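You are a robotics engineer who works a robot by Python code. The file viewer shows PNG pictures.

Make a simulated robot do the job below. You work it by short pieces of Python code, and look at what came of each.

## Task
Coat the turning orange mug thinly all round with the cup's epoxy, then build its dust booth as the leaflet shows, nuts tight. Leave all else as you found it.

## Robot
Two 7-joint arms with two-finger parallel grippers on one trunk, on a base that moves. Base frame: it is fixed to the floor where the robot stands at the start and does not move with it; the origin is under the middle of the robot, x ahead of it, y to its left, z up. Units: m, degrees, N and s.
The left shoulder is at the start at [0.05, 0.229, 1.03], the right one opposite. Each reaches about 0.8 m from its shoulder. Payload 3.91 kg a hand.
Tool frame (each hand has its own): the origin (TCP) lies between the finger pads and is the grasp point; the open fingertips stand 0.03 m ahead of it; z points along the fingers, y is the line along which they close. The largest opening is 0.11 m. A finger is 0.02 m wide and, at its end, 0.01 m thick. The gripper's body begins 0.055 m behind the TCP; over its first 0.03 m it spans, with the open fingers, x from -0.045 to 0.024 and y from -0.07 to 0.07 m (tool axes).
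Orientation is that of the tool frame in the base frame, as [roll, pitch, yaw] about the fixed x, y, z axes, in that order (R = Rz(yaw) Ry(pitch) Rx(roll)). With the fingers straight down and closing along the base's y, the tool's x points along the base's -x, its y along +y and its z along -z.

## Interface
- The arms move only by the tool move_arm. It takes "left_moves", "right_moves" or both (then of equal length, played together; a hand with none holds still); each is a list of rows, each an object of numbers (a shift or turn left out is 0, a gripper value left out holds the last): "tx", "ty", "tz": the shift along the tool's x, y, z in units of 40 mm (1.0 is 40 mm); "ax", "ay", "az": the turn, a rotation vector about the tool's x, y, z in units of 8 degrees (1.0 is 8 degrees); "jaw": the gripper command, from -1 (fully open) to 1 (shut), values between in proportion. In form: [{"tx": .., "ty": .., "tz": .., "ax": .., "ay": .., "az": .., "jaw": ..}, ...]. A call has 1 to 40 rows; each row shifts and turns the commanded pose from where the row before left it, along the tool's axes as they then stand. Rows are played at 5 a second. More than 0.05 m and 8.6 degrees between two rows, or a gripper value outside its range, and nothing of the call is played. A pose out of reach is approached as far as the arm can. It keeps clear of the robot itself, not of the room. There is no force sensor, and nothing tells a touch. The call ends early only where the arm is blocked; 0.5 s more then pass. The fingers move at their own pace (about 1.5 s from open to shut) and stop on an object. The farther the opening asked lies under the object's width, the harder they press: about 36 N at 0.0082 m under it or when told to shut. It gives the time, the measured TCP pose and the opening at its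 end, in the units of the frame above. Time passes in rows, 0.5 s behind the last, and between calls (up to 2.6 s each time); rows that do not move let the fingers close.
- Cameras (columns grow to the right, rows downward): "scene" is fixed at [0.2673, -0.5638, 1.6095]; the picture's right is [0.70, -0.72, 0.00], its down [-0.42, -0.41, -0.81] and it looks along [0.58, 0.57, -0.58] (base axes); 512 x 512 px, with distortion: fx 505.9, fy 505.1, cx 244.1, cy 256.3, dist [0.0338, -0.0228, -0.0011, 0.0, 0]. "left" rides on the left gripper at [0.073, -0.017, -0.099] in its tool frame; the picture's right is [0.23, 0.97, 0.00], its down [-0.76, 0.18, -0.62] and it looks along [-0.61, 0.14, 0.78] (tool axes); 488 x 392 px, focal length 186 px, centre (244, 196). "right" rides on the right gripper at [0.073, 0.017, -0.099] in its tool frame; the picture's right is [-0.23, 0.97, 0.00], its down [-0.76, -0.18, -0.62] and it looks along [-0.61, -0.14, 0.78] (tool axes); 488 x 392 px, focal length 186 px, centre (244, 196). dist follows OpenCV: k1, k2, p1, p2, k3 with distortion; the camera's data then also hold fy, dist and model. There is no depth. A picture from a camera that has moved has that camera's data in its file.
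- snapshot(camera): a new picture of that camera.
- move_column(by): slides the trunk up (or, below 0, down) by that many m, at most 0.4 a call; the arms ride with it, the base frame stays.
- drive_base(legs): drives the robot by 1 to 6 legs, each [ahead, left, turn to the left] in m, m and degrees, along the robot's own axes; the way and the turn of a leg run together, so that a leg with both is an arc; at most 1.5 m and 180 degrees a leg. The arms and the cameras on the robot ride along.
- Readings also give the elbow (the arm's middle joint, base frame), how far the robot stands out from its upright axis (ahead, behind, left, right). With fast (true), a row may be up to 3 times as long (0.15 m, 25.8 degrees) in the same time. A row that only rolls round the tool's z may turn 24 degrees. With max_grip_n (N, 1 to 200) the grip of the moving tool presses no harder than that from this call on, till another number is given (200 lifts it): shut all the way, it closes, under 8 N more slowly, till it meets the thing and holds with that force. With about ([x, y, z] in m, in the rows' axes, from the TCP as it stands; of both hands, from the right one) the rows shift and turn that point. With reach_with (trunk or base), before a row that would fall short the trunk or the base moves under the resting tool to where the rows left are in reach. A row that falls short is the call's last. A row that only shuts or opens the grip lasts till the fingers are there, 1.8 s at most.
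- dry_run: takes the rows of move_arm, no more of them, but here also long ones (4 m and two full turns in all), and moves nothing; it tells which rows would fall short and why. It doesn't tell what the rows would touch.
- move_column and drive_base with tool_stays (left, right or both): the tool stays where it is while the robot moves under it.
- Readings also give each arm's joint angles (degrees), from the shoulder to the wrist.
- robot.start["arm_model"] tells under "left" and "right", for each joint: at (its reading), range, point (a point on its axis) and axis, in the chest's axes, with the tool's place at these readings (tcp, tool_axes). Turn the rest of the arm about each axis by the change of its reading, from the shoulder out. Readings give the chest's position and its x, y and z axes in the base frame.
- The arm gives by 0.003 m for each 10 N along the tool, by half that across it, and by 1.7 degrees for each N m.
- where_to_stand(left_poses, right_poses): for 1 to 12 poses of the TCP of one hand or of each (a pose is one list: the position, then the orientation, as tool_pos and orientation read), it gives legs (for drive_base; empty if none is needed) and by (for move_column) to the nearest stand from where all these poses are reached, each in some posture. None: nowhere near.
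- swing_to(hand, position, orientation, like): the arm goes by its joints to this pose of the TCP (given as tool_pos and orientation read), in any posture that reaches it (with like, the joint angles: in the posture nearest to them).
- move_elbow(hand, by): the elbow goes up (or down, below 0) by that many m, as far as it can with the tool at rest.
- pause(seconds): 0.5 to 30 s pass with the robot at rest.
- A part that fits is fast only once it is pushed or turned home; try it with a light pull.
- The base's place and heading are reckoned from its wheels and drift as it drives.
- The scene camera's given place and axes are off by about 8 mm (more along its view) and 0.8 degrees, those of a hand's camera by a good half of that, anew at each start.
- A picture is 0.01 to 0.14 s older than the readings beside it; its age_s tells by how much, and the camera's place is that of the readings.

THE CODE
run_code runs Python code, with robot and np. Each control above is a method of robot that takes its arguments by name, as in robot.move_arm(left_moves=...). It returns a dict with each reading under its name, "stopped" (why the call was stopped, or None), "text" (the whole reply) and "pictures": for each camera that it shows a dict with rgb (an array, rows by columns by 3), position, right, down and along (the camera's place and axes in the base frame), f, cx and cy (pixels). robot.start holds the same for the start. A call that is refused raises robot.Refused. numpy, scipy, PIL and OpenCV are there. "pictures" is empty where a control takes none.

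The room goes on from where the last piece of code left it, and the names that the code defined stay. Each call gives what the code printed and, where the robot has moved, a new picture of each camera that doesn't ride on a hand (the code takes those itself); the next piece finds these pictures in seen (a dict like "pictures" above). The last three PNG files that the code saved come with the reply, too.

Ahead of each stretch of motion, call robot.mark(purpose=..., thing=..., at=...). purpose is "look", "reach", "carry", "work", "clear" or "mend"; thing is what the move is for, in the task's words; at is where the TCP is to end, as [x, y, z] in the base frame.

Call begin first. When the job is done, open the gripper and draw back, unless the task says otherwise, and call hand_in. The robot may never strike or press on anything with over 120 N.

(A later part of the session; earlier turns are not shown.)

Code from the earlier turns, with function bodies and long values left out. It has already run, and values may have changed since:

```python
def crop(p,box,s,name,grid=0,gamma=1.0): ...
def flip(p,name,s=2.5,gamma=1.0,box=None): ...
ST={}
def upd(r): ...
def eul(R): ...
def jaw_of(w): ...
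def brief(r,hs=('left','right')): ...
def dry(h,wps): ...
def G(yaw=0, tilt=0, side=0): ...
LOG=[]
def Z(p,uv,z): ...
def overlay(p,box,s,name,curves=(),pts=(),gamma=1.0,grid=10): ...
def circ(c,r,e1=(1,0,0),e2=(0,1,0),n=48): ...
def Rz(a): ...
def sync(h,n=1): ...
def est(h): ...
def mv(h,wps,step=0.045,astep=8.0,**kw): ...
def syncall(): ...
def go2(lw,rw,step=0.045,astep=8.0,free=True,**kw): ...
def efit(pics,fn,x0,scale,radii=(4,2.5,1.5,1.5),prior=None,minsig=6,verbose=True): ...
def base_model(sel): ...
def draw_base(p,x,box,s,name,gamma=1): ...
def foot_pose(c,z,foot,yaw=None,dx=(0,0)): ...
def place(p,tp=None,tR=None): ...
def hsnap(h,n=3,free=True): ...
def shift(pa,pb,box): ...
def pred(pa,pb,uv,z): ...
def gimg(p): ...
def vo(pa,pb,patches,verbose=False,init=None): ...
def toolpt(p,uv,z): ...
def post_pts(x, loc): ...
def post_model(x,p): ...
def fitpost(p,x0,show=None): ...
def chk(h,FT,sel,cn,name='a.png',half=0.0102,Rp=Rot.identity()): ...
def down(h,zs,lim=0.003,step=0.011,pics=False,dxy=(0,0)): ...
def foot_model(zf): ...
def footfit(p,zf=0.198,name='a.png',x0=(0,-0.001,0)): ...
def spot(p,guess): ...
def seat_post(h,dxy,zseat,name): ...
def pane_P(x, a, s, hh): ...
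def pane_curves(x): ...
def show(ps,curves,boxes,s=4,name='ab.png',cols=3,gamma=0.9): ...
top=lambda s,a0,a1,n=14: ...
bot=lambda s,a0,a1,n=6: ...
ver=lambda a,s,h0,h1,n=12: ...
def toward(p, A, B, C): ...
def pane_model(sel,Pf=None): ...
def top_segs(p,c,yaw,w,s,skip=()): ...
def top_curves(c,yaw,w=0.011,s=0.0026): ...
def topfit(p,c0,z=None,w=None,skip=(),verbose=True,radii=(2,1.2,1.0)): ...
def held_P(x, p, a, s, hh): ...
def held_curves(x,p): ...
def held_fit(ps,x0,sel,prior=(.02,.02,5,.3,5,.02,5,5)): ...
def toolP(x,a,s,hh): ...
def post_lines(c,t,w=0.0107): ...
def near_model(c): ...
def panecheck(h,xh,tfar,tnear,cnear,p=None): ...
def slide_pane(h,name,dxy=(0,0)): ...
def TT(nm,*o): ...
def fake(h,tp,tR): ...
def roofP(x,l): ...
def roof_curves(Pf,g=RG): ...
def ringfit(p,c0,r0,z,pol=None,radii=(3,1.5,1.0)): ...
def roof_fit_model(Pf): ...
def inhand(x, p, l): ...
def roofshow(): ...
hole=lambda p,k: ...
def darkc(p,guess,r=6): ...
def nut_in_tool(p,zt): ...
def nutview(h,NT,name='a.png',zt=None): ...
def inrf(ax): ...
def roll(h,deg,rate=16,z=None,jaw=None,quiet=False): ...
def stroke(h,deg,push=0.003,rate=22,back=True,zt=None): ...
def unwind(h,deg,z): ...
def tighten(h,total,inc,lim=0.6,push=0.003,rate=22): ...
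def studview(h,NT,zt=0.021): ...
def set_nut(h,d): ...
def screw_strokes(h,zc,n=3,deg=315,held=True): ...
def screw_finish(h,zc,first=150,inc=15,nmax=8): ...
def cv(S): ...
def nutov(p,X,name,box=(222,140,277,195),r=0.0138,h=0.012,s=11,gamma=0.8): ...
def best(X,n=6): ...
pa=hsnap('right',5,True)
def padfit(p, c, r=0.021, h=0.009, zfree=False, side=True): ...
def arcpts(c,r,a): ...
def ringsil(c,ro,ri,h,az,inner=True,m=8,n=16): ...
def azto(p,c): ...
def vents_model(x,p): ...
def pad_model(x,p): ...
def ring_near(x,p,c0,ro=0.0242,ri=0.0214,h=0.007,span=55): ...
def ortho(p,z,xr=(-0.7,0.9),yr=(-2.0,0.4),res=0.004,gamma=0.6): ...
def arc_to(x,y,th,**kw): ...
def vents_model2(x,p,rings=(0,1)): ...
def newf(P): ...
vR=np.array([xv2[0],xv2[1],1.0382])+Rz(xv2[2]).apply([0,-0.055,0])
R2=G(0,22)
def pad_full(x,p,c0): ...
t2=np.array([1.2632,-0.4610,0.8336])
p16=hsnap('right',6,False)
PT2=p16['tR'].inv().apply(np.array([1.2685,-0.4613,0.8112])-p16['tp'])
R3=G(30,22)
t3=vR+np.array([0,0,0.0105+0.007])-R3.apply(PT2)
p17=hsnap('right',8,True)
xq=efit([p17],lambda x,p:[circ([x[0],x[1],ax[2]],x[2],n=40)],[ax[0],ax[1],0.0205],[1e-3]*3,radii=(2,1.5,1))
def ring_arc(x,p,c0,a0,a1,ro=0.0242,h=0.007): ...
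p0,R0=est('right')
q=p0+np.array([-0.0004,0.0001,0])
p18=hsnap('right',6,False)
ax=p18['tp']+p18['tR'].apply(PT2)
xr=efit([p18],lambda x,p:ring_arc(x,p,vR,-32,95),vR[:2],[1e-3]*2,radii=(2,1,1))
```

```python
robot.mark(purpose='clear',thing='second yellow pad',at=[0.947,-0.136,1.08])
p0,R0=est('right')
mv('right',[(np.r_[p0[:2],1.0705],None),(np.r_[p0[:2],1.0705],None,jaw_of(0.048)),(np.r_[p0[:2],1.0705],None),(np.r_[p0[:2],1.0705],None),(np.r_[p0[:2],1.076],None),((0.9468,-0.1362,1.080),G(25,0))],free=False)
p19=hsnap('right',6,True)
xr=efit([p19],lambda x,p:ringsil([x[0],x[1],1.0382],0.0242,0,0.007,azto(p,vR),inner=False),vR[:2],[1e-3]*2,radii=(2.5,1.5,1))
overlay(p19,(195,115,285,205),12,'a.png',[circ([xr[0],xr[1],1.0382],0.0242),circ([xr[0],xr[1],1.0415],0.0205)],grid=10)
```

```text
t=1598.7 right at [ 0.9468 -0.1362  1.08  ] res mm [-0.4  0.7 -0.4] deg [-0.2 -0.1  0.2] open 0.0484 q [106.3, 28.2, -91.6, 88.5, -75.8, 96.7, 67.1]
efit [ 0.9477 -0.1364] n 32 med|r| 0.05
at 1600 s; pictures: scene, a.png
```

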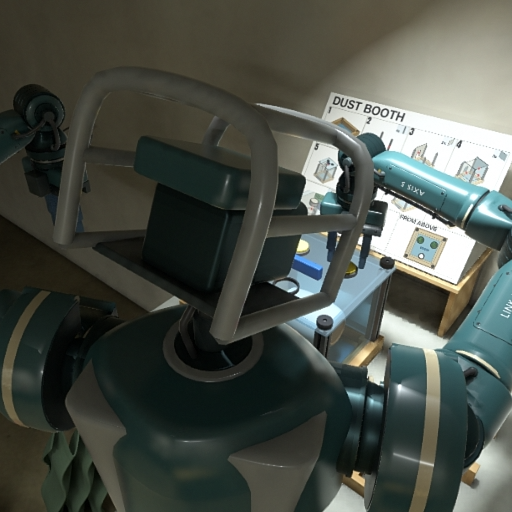

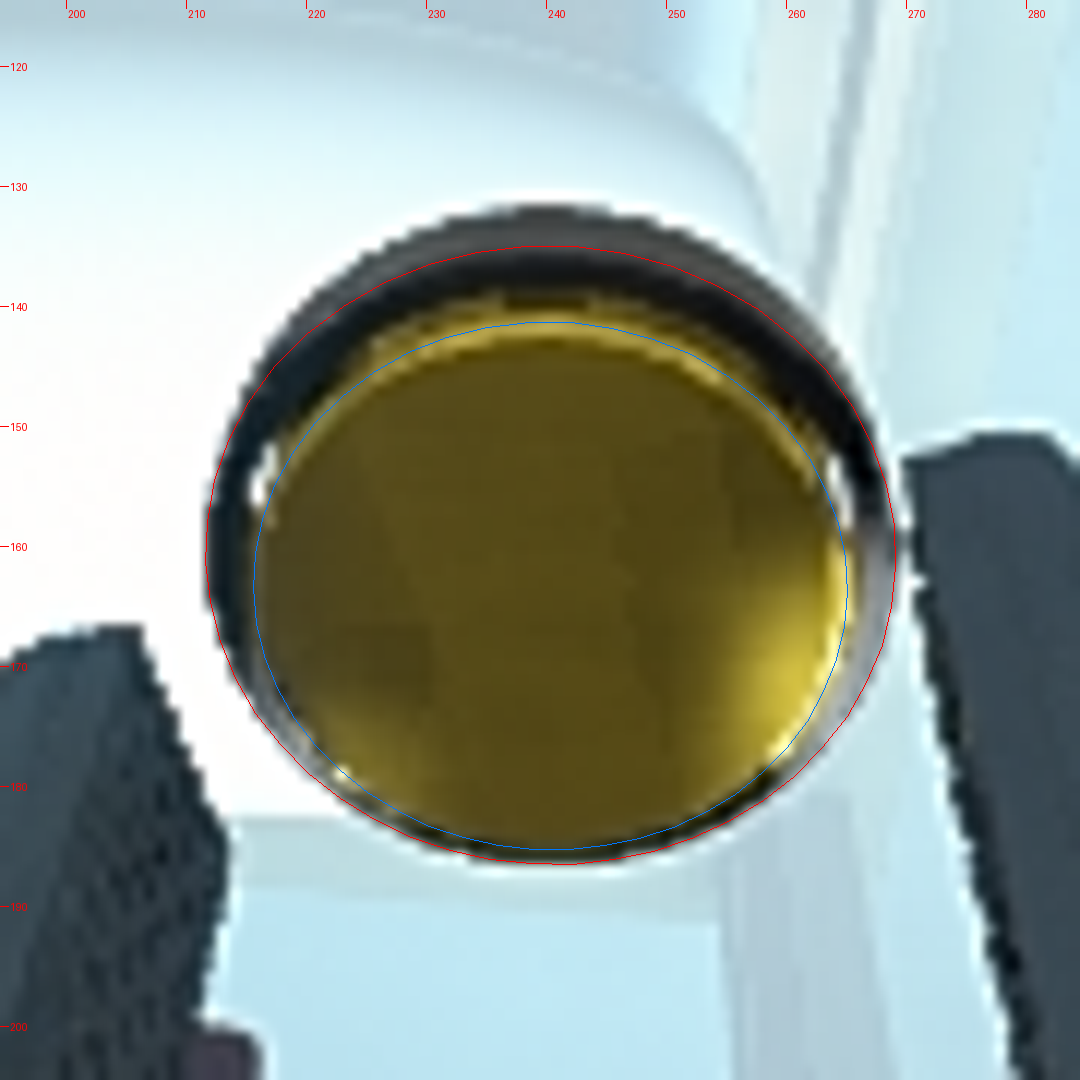

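```python
robot.mark(purpose='work',thing='press the second pad home',at=[0.947,-0.136,1.069])
p0,R0=est('right')
mv('right',[(p0,None,jaw_of(0.012))],free=False,max_grip_n=200)
ok,s=down('right',[1.068],lim=0.01,step=0.003)
ca=Z(pa,(211.3,220.5),0.814); print(ca)
xc=efit([pa],lambda x,p:[arcpts([x[0],x[1],x[3]],x[2],np.radians(np.linspace(-170,50,30))),arcpts([x[0],x[1],0.8],x[2],np.radians(np.linspace(-60,40,14)))],[ca[0],ca[1],0.028,0.814],[1e-3]*4,radii=(2.5,1.5,1))
overlay(pa,(180,185,250,250),14,'a.png',[circ([xc[0],xc[1],xc[3]],xc[2]),circ([xc[0],xc[1],0.8],xc[2])],grid=10)
k1=newf([xc[0],xc[1],xc[3]]); print(k1)
for yaw in (0,-30,20):
    dry('right',[((0.947,-0.136,1.10),None),((0.92,-0.35,1.11),G((25+yaw)/2,0)),((0.82,-0.65,0.98),G(yaw,0)),((k1[0],k1[1],0.88),G(yaw,0)),((k1[0],k1[1],0.835),G(yaw,0))])
```

```text
t=1600.8 right at [ 0.9468 -0.1362  1.08  ] res mm [-0.2  0.6 -0.5] deg [-0.1 -0.2  0.1] open 0.0122 q [106.3, 28.2, -91.6, 88.6, -75.9, 96.6, 67.1]
t=1602.1 right at [ 0.9468 -0.1362  1.068 ] res mm [-0.7 -1.   4. ] deg [ 0.1 -0.3  0.1] open 0.0121 q [105.6, 28.6, -91.8, 89.3, -76.7, 95.6, 67.2]
[ 0.7733 -0.7321  0.814 ]
efit [ 0.7703 -0.7303  0.0277  0.8148] n 43 med|r| 0.05
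[ 0.7821 -0.7203  0.8148]
right hand would fall short: row 7 (row 7: joint 2 at its end (1 is at the shoulder); short by 0.092 m and 0.0 degrees; another posture of the arm reaches the last pose; with reach_with the robot looks for a place from which the rows are in reach)
right hand would fall short: row 7 (row 7: joint 2 at its end (1 is at the shoulder); short by 0.092 m and 0.0 degrees; another posture of the arm reaches the last pose; with reach_with the robot looks for a place from which the rows are in reach)
right hand would fall short: row 7 (row 7: joint 2 at its end (1 is at the shoulder); short by 0.092 m and 0.0 degrees; another posture of the arm reaches the last pose; with reach_with the robot looks for a place from which the rows are in reach)
at 1603 s; pictures: scene, a.png
```

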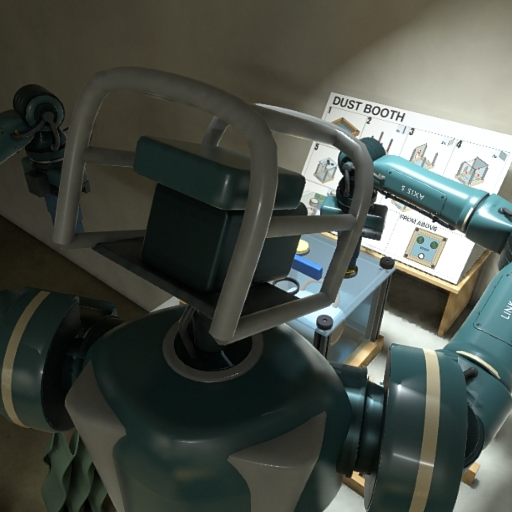

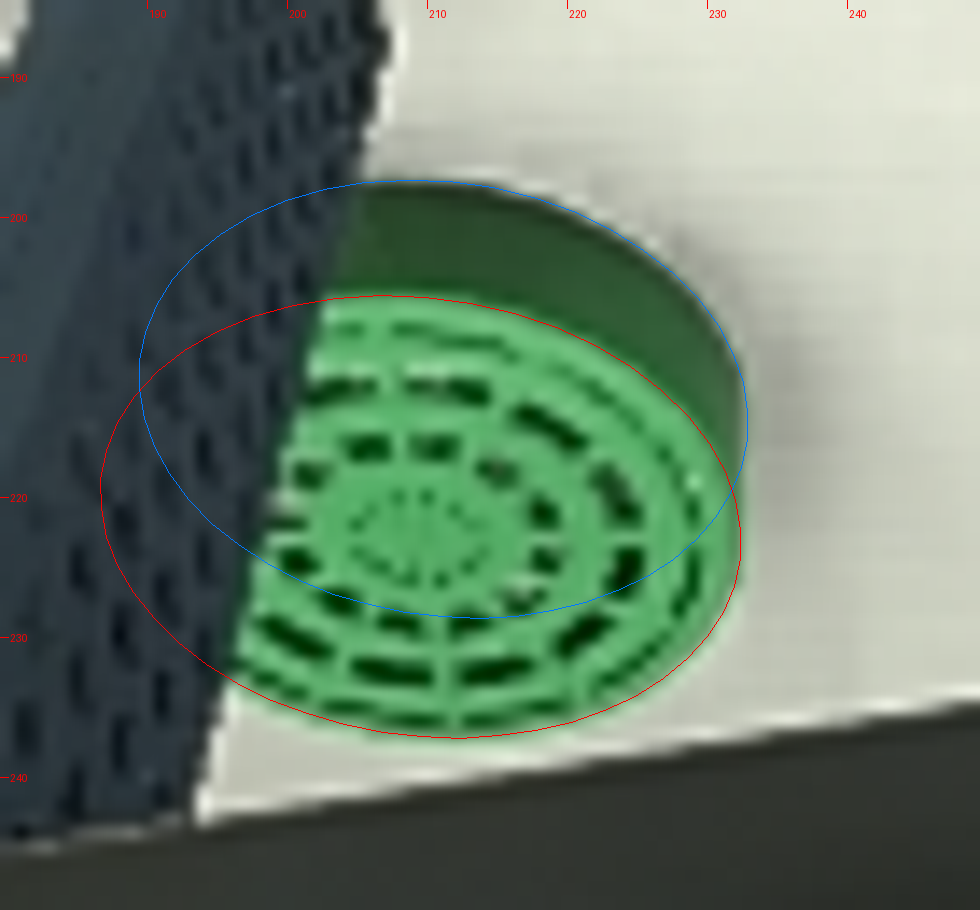

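```python
robot.mark(purpose='clear',thing='second yellow pad',at=[0.90,-0.33,1.14])
p0,R0=est('right')
mv('right',[(np.r_[p0[:2],1.09],None,None,0.012),((0.935,-0.19,1.13),G(25,0),jaw_of(0.07)),((0.90,-0.33,1.15),G(25,0))])
for X in [(0.957,-1.483,0.815),(1.15,-1.167,0.82)]:
    print(X); [print('  ',b) for b in best(X,9)]
crop(LOG[1],(130,0,300,140),7,'a.png',10,0.9)
crop(LOG[23],(160,20,300,200),6,'b.png',10,0.9)
```

```text
t=1605.7 right at [ 0.9  -0.33  1.15] res mm [-0.9 -2.1 -0.4] deg [ 0.1 -0.3  0.2] open 0.0704 q [117.7, 61.1, -83.9, 118.6, -62.8, 109.3, 69.0]
(0.957, -1.483, 0.815)
   (0.441, 1, 'right', 225, 73, [0.416, -1.289, -0.7])
   (0.487, 23, 'right', 249, 166, [0.408, -1.302, 0.5])
   (0.566, 0, 'left', 432, 127, [0.416, -1.289, -0.7])
   (0.612, 22, 'left', 352, 187, [0.408, -1.302, 0.5])
(1.15, -1.167, 0.82)
   (0.217, 6, 'left', 333, 36, [0.416, -1.289, -0.7])
   (0.217, 8, 'left', 336, 35, [0.416, -1.289, -0.7])
   (0.227, 26, 'left', 338, 56, [0.408, -1.302, 0.5])
   (0.249, 4, 'left', 314, 62, [0.416, -1.289, -0.7])
   (0.25, 10, 'left', 308, 68, [0.416, -1.289, -0.7])
   (0.257, 24, 'left', 310, 86, [0.408, -1.302, 0.5])
   (0.317, 2, 'left', 288, 103, [0.416, -1.289, -0.7])
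   (0.354, 28, 'left', 288, 104, [0.408, -1.302, 0.5])
   (0.355, 11, 'right', 52, 120, [0.416, -1.289, -0.7])
at 1606 s; pictures: scene, a.png, b.png
```

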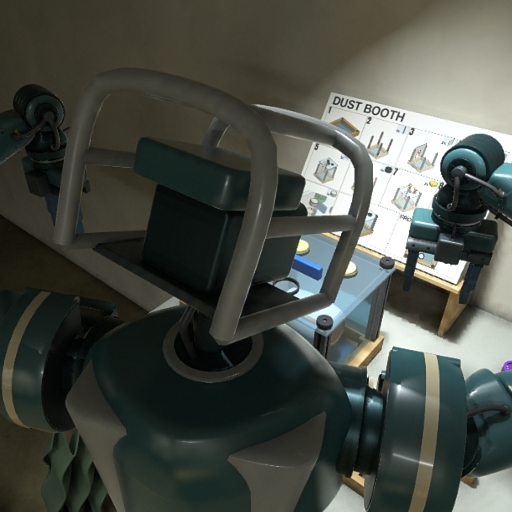

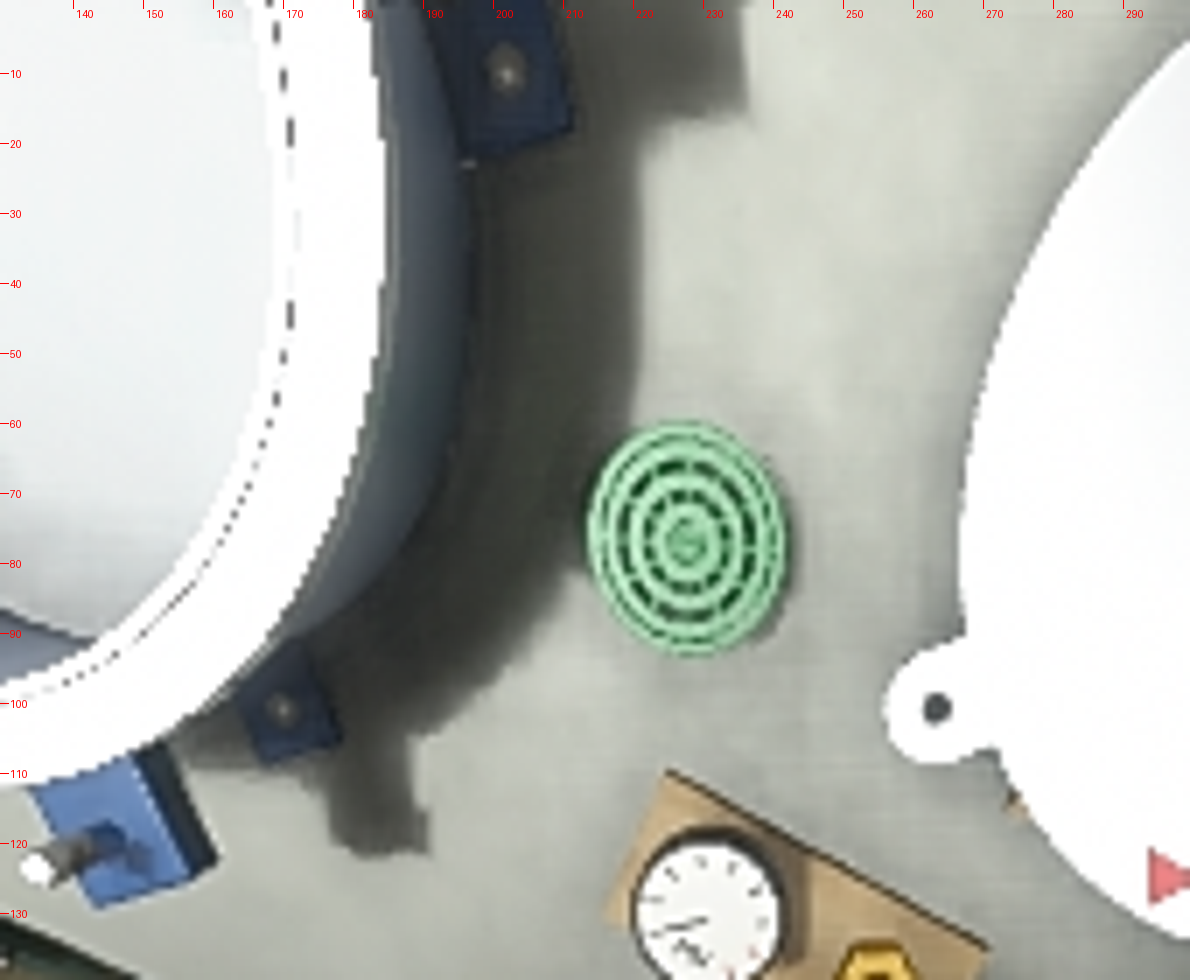

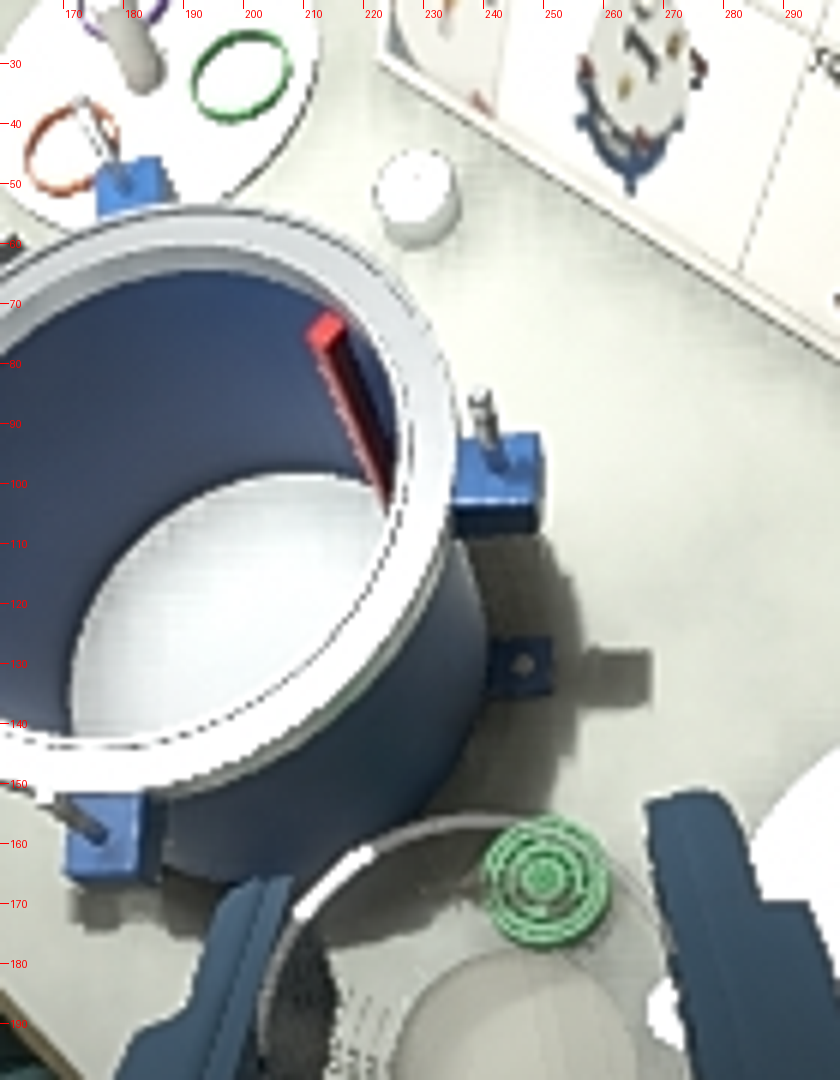

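```python
q=LOG[1]
print('cap',Z(q,(227.7,77),0.815),Z(LOG[23],(250.3,166),0.815))
print('rim',[Z(q,uv,0.93) for uv in [(183,5),(184.5,40),(181,65),(170,90),(153,104)]])
print('lid',[Z(q,uv,0.82) for uv in [(266.5,75),(272,40),(285,15),(256,100)]])
print('gauge',Z(q,(230.5,130.5),0.86),Z(q,(225,110),0.83))
print('stud',Z(q,(134.5,123.5),0.97),Z(LOG[23],(239.5,85.5),0.97), Z(LOG[23],(249,92),0.93), Z(LOG[23],(249,103),0.93))
flip(LOG[28],'a.png'); crop(LOG[26],(290,10,400,110),9,'b.png',10,1.5); flip(LOG[22],'c.png')
for i in (2,4,6,24,26,28): print(i,LOG[i]['tp'],np.round(eul(LOG[i]['tR']),0))
```

```text
cap [ 0.9542 -1.4886  0.815 ] [ 0.9591 -1.4821  0.815 ]
rim [array([ 0.998 , -1.4121,  0.93  ]), array([ 0.9673, -1.4264,  0.93  ]), array([ 0.9386, -1.4326,  0.93  ]), array([ 0.9001, -1.4299,  0.93  ]), array([ 0.867 , -1.4135,  0.93  ])]
lid [array([ 0.9976, -1.5516,  0.82  ]), array([ 1.0457, -1.5291,  0.82  ]), array([ 1.0836, -1.5281,  0.82  ]), array([ 0.9506, -1.5587,  0.82  ])]
gauge [ 0.8789 -1.542   0.86  ] [ 0.9012 -1.5133  0.83  ]
stud [ 0.8409 -1.411   0.97  ] [ 1.0292 -1.4048  0.97  ] [ 1.0495 -1.4     0.93  ] [ 1.0325 -1.4194  0.93  ]
2 [ 0.9843 -1.1001  0.9385] [163. -41.  18.]
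4 [ 0.995  -1.1211  0.8699] [172. -40.   9.]
6 [ 1.0028 -1.1262  0.8317] [172. -40.  10.]
24 [ 1.0023 -1.112   0.8746] [172. -45.  12.]
26 [ 1.004 -1.115  0.832] [172. -45.  12.]
28 [ 0.9599 -1.1003  0.9703] [172. -45.  12.]
at 1606 s; pictures: a.png, b.png, c.png
```

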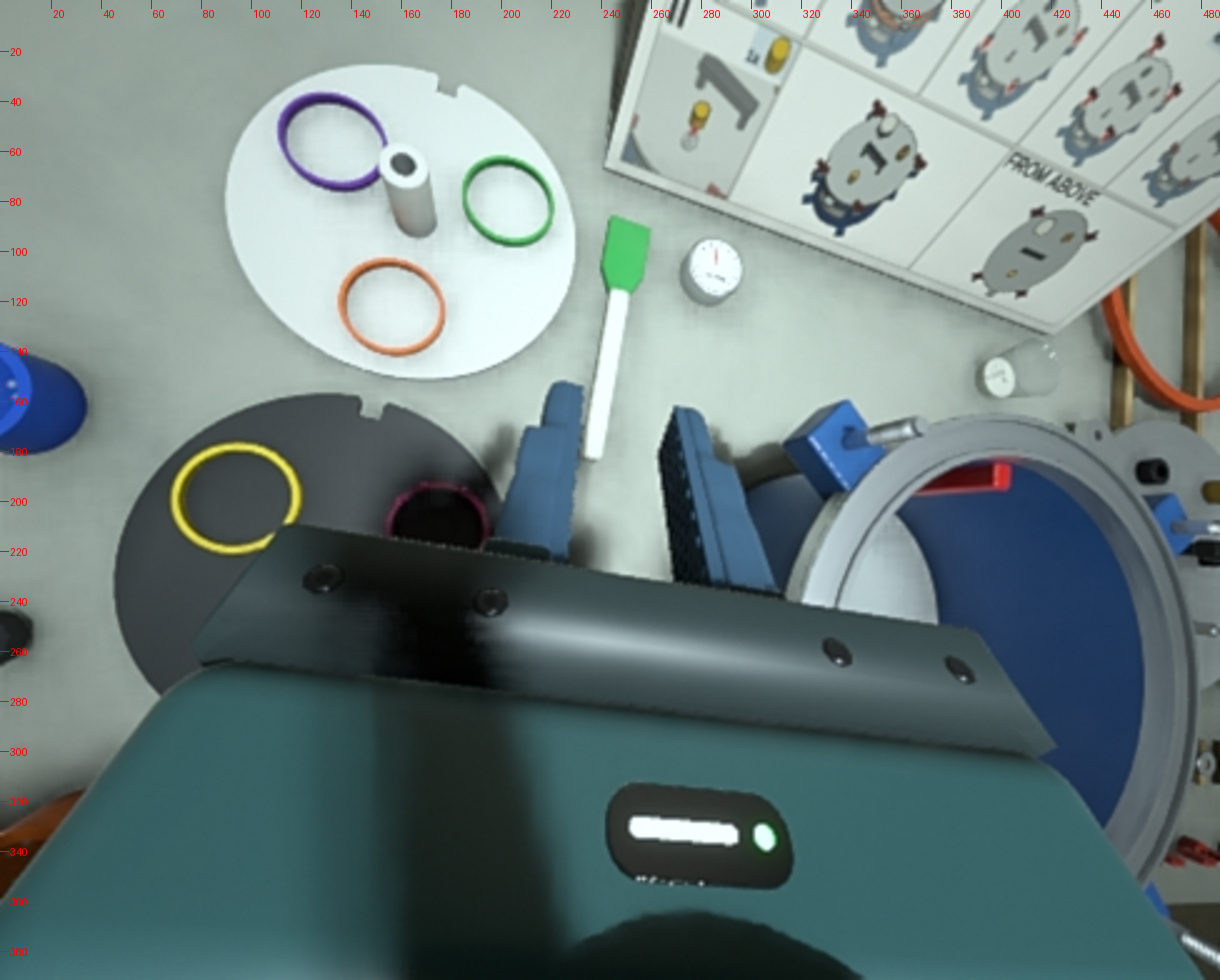

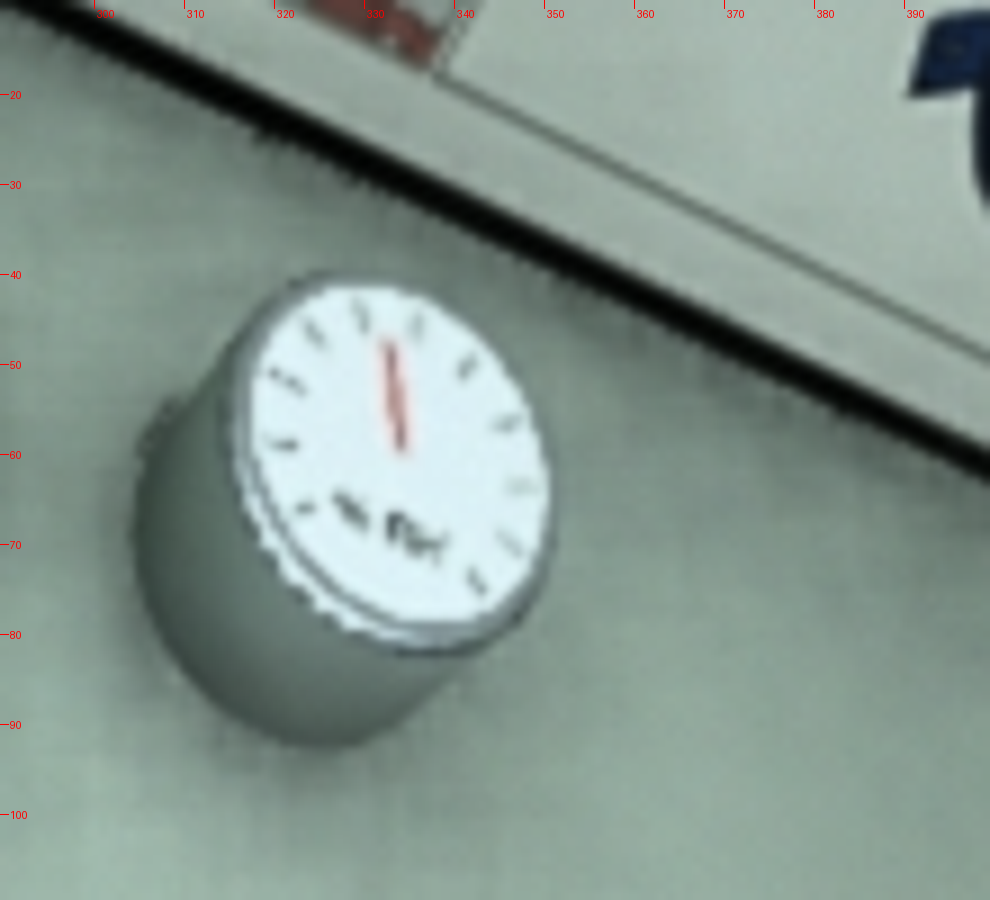

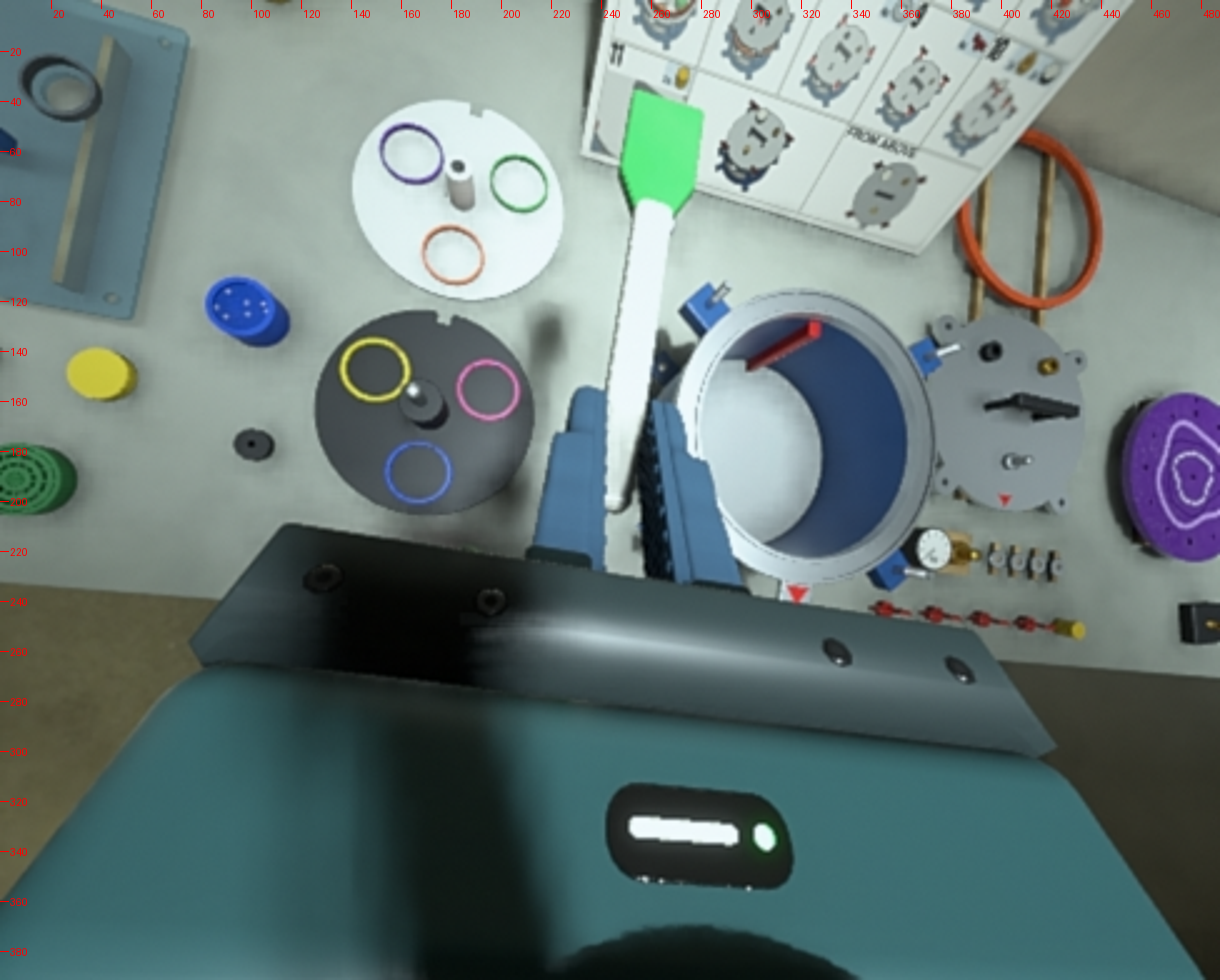

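```python
TT('gauge',(LOG[1],(230.5,130.5)),(LOG[22],(372,219)))
def arcleg(a,b):
    ang=b[2]-a[2]; d=Rz(-a[2]-ang/2).apply([b[0]-a[0],b[1]-a[1],0]); k=1/np.sinc(np.radians(ang)/2/np.pi); return [float(d[0]*k),float(d[1]*k),float(ang)]
def drive_path(pts):
    cur=list(ST['robot x, y, heading']); legs=[]
    for b in pts: legs.append(arcleg(cur,b)); cur=b
    r=upd(robot.drive_base(legs=legs)); brief(r); syncall()
    if r['stopped']: print(r['text'][:400])
    return r
robot.mark(purpose='reach',thing='far green cap and the hygrometer',at=[0.97,-1.475,0.835])
r=drive_path([(0.455,-0.50,3),(0.52,-1.32,3)])
pR=hsnap('right',5,True); pL=hsnap('left',5,True); flip(pR,'a.png'); flip(pL,'b.png')
```

```text
gauge [ 0.8763 -1.5421  0.8396] 1.4
t=1615.5 stop=None base=[0.5, -1.3353, 2.7] cz=1.151
  left [0.823, -0.9414, 1.1596] [179.7, -0.2, -18.4] open=0.04 q=[135.7, 77.0, -102.8, 110.7, -67.8, 115.5, 16.8] elb=[0.5952, -0.8017, 1.21]
  right [0.853, -1.568, 1.1491] [179.9, -0.2, -3.7] open=0.0704 q=[117.7, 61.0, -83.9, 118.5, -62.8, 109.3, 69.1] elb=[0.7167, -1.8148, 1.2313]
at 1617 s; pictures: scene, a.png, b.png
```

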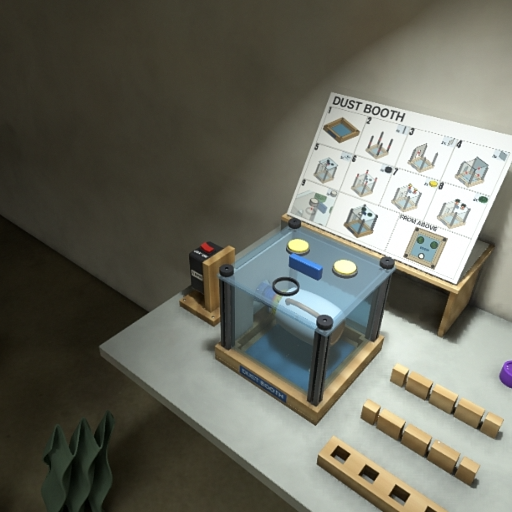

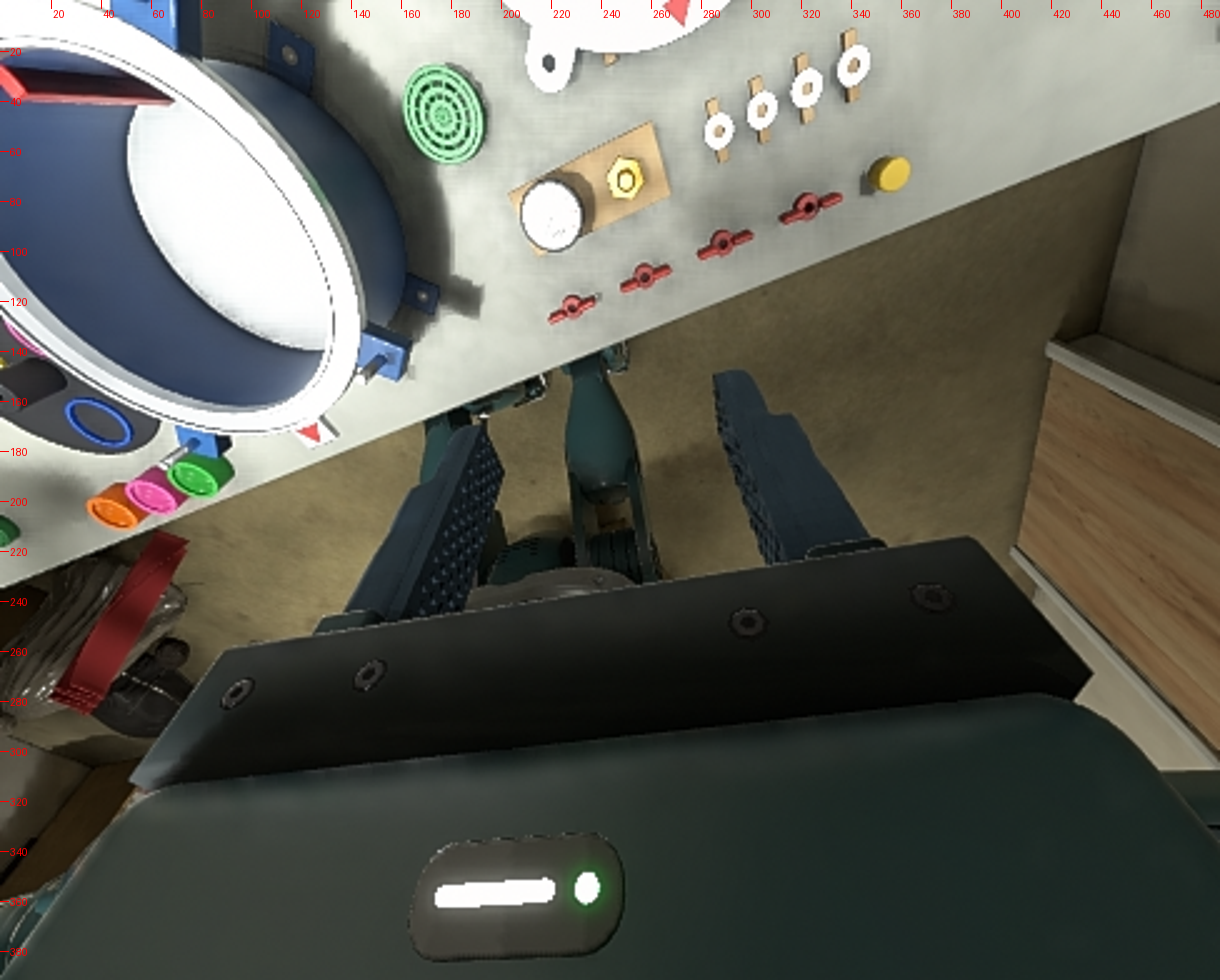

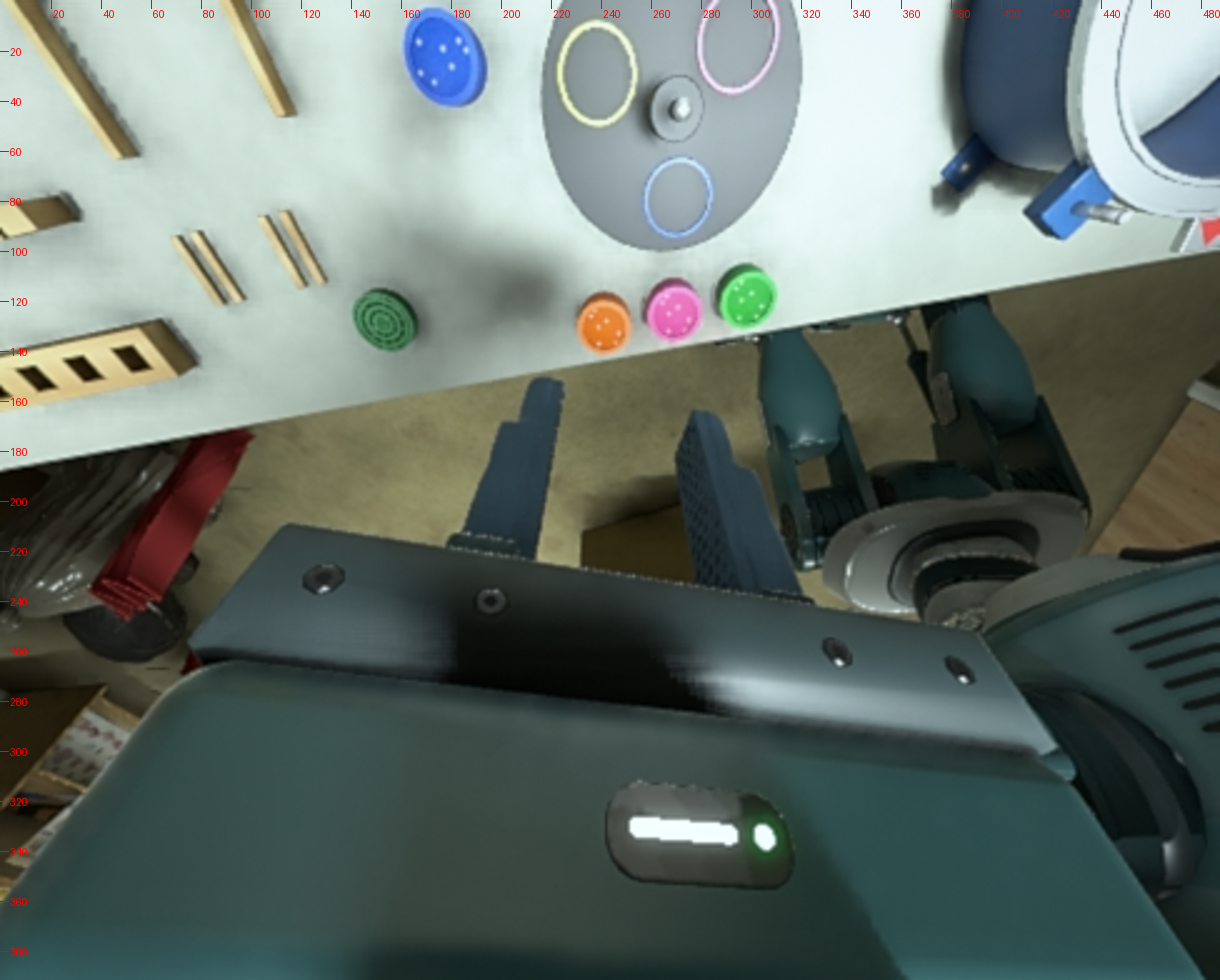

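```python
k2=Z(pR,(176.8,45.5),0.815); k1n=Z(pL,(153,127.5),0.815); print(k2,k1n, Z(pR,(220.3,86),0.84), Z(pR,(219,24.5),0.82))
print('rim',[Z(pR,uv,0.93) for uv in [(60,19),(90,40),(120,70),(140,105),(144,130)]])
# old frame of LOG[28]: cap2 (0.959,-1.482), cap1 (0.768,-0.73)
th=np.degrees(np.arctan2(*(k1n-k2)[1::-1])-np.arctan2(0.752,-0.191)); print(th)
hy=k2+Rz(th).apply(np.r_[Z(LOG[28],(285.3,106.5),0.82)[:2]-np.array([0.959,-1.482]),0.005]); print(hy)
RC=G(-78,-12); zc_=RC.apply([0,0,1]); tC=np.r_[k2[:2],0.8085]-0.026*zc_; print(tC)
dry('right',[((0.93,-1.55,1.03),G(-55,-8)),(tC-0.09*zc_,RC),(tC,RC)])
RH=G(-5,14); zh=RH.apply([0,0,1]); tH=np.r_[hy[:2],0.815]-0.024*zh
dry('left',[((1.0,-1.08,1.08),G(-10,8)),(tH-0.07*zh,RH),(tH,RH)])
```

```text
[ 0.965  -1.4804  0.815 ] [ 0.7712 -0.7163  0.815 ] [ 0.8853 -1.5358  0.84  ] [ 0.9685 -1.564   0.82  ]
rim [array([ 1.0193, -1.385 ,  0.93  ]), array([ 0.9924, -1.4049,  0.93  ]), array([ 0.9538, -1.42  ,  0.93  ]), array([ 0.9066, -1.4187,  0.93  ]), array([ 0.8713, -1.401 ,  0.93  ])]
-0.02112974960719543
[ 1.1507 -1.1615  0.82  ]
[ 0.9661 -1.4857  0.8339]
every row is in reach
every row is in reach
at 1620 s; pictures: scene
```

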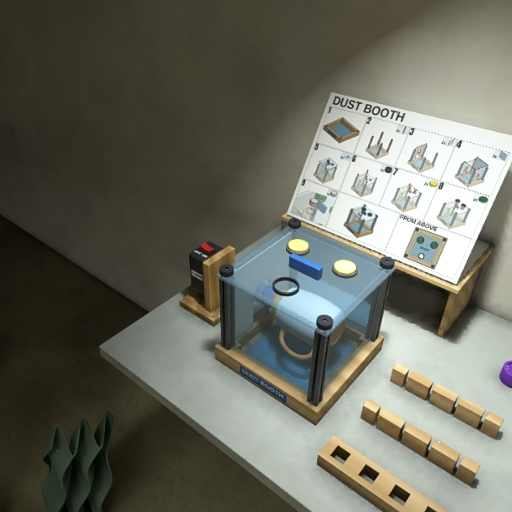

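```python
RC=G(-78,-8); zc_=RC.apply([0,0,1]); tC=np.r_[k2[:2],0.809]-0.026*zc_
robot.mark(purpose='reach',thing='far green cap and the hygrometer',at=list(map(float,tC)))
hC=tC-0.065*zc_; hH=tH-0.06*zh
r=go2([((1.0,-1.07,1.08),G(-10,8),jaw_of(0.056)),(hH-0.04*zh,RH),(hH,RH,None,0.012),(hH,RH)],[((0.94,-1.54,1.05),G(-65,-6),jaw_of(0.07)),(hC-0.05*zc_,RC),(hC,RC,None,0.012),(hC,RC)])
pR2=hsnap('right',6,True); pL2=hsnap('left',6,True); flip(pR2,'a.png'); flip(pL2,'b.png')
```

```text
t=1624.4 left at [ 1.1305 -1.1598  0.8965] res mm [-1.  -0.3  0.9] deg [0.2 0.1 0.1] open 0.0562 q [92.3, 19.2, -110.4, 59.1, -85.8, 62.7, 33.3]
t=1624.4 right at [ 0.9676 -1.4928  0.8991] res mm [-2.1  1.1 -1.4] deg [-0.2 -0.  -0.2] open 0.0704 q [91.2, 45.4, -103.7, 101.3, -86.1, 71.6, 135.1]
at 1627 s; pictures: scene, a.png, b.png
```

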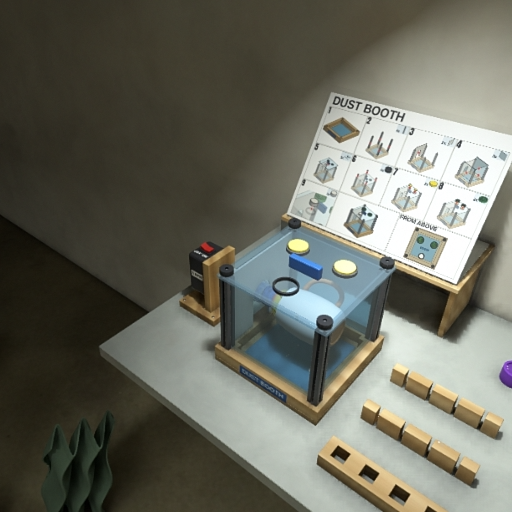

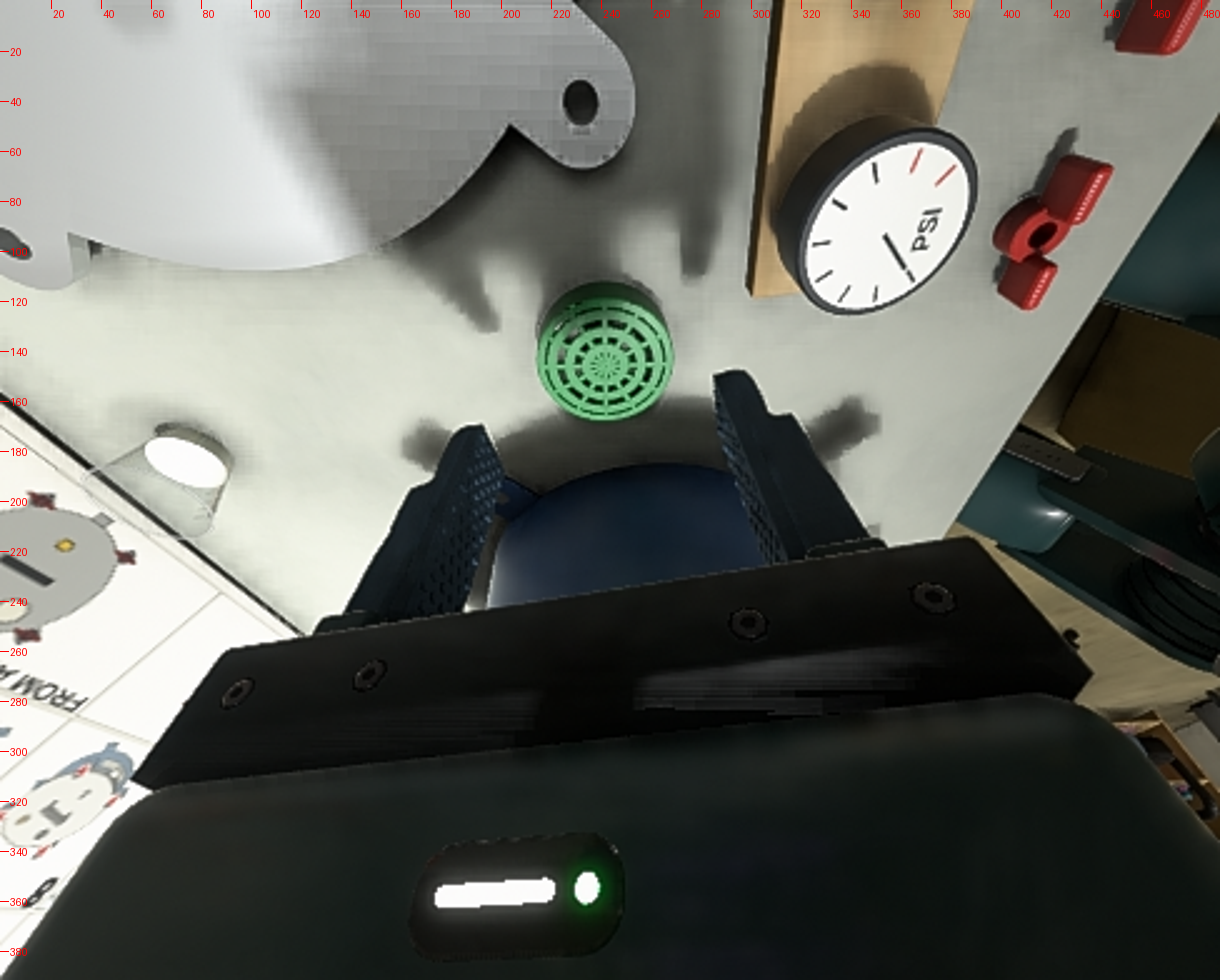

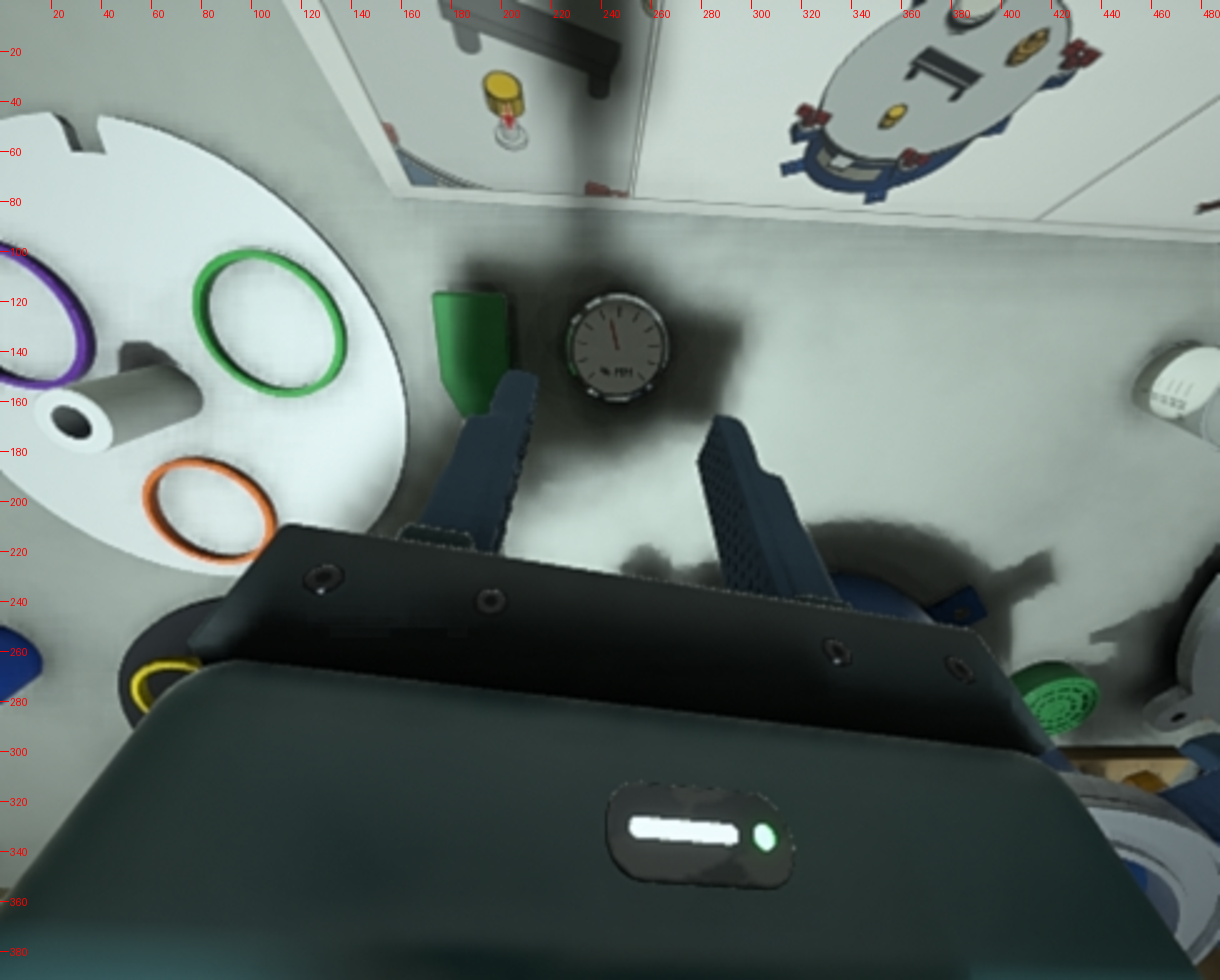

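```python
c=Z(pR2,(241.8,145.5),0.815); print(c)
xc2=efit([pR2],lambda x,p:ringsil([x[0],x[1],x[3]],x[2],0,x[3]-0.8,azto(p,c),inner=False),[c[0],c[1],0.0277,0.815],[1e-3]*4,radii=(2.5,1.5,1))
overlay(pR2,(200,100,285,180),8,'a.png',[circ([xc2[0],xc2[1],xc2[3]],xc2[2]),circ([xc2[0],xc2[1],0.8],xc2[2])],grid=10)
q=LOG[26]; c=Z(q,(333.3,60.5),0.822)
xh0=efit([q],lambda x,p:ringsil([x[0],x[1],x[3]],x[2],0,x[3]-0.8,azto(p,c),inner=False),[c[0],c[1],0.02,0.822],[1e-3]*4,radii=(3,2,1.5,1),minsig=3)
overlay(q,(295,30,360,100),9,'b.png',[circ([xh0[0],xh0[1],xh0[3]],xh0[2]),circ([xh0[0],xh0[1],0.8],xh0[2])],grid=10)
c=Z(pL2,(246.2,138.8),xh0[3]); print(c)
xh=efit([pL2],lambda x,p:[circ([x[0],x[1],xh0[3]],x[2],n=40)],[c[0],c[1],0.0175],[1e-3]*3,radii=(1.5,1,1),minsig=3)
overlay(pL2,(190,100,280,175),9,'c.png',[circ([xh[0],xh[1],xh0[3]],xh[2]),circ([xh[0],xh[1],xh0[3]],xh0[2])],grid=10,gamma=0.6)
print('spatula edge',Z(pL2,(202,130),0.803), 'leaflet',Z(pL2,(246,83),0.8))
```

```text
[ 0.963  -1.4791  0.815 ]
efit [ 0.963  -1.4786  0.0284  0.8144] n 34 med|r| 0.06
efit [ 1.1403 -1.1617  0.0169  0.8239] n 34 med|r| 0.13
[ 1.1538 -1.1589  0.8239]
efit [ 1.154  -1.1595  0.018 ] n 43 med|r| 0.21
spatula edge [ 1.154  -1.1124  0.803 ] leaflet [ 1.2036 -1.1532  0.8   ]
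at 1627 s; pictures: a.png, b.png, c.png
```

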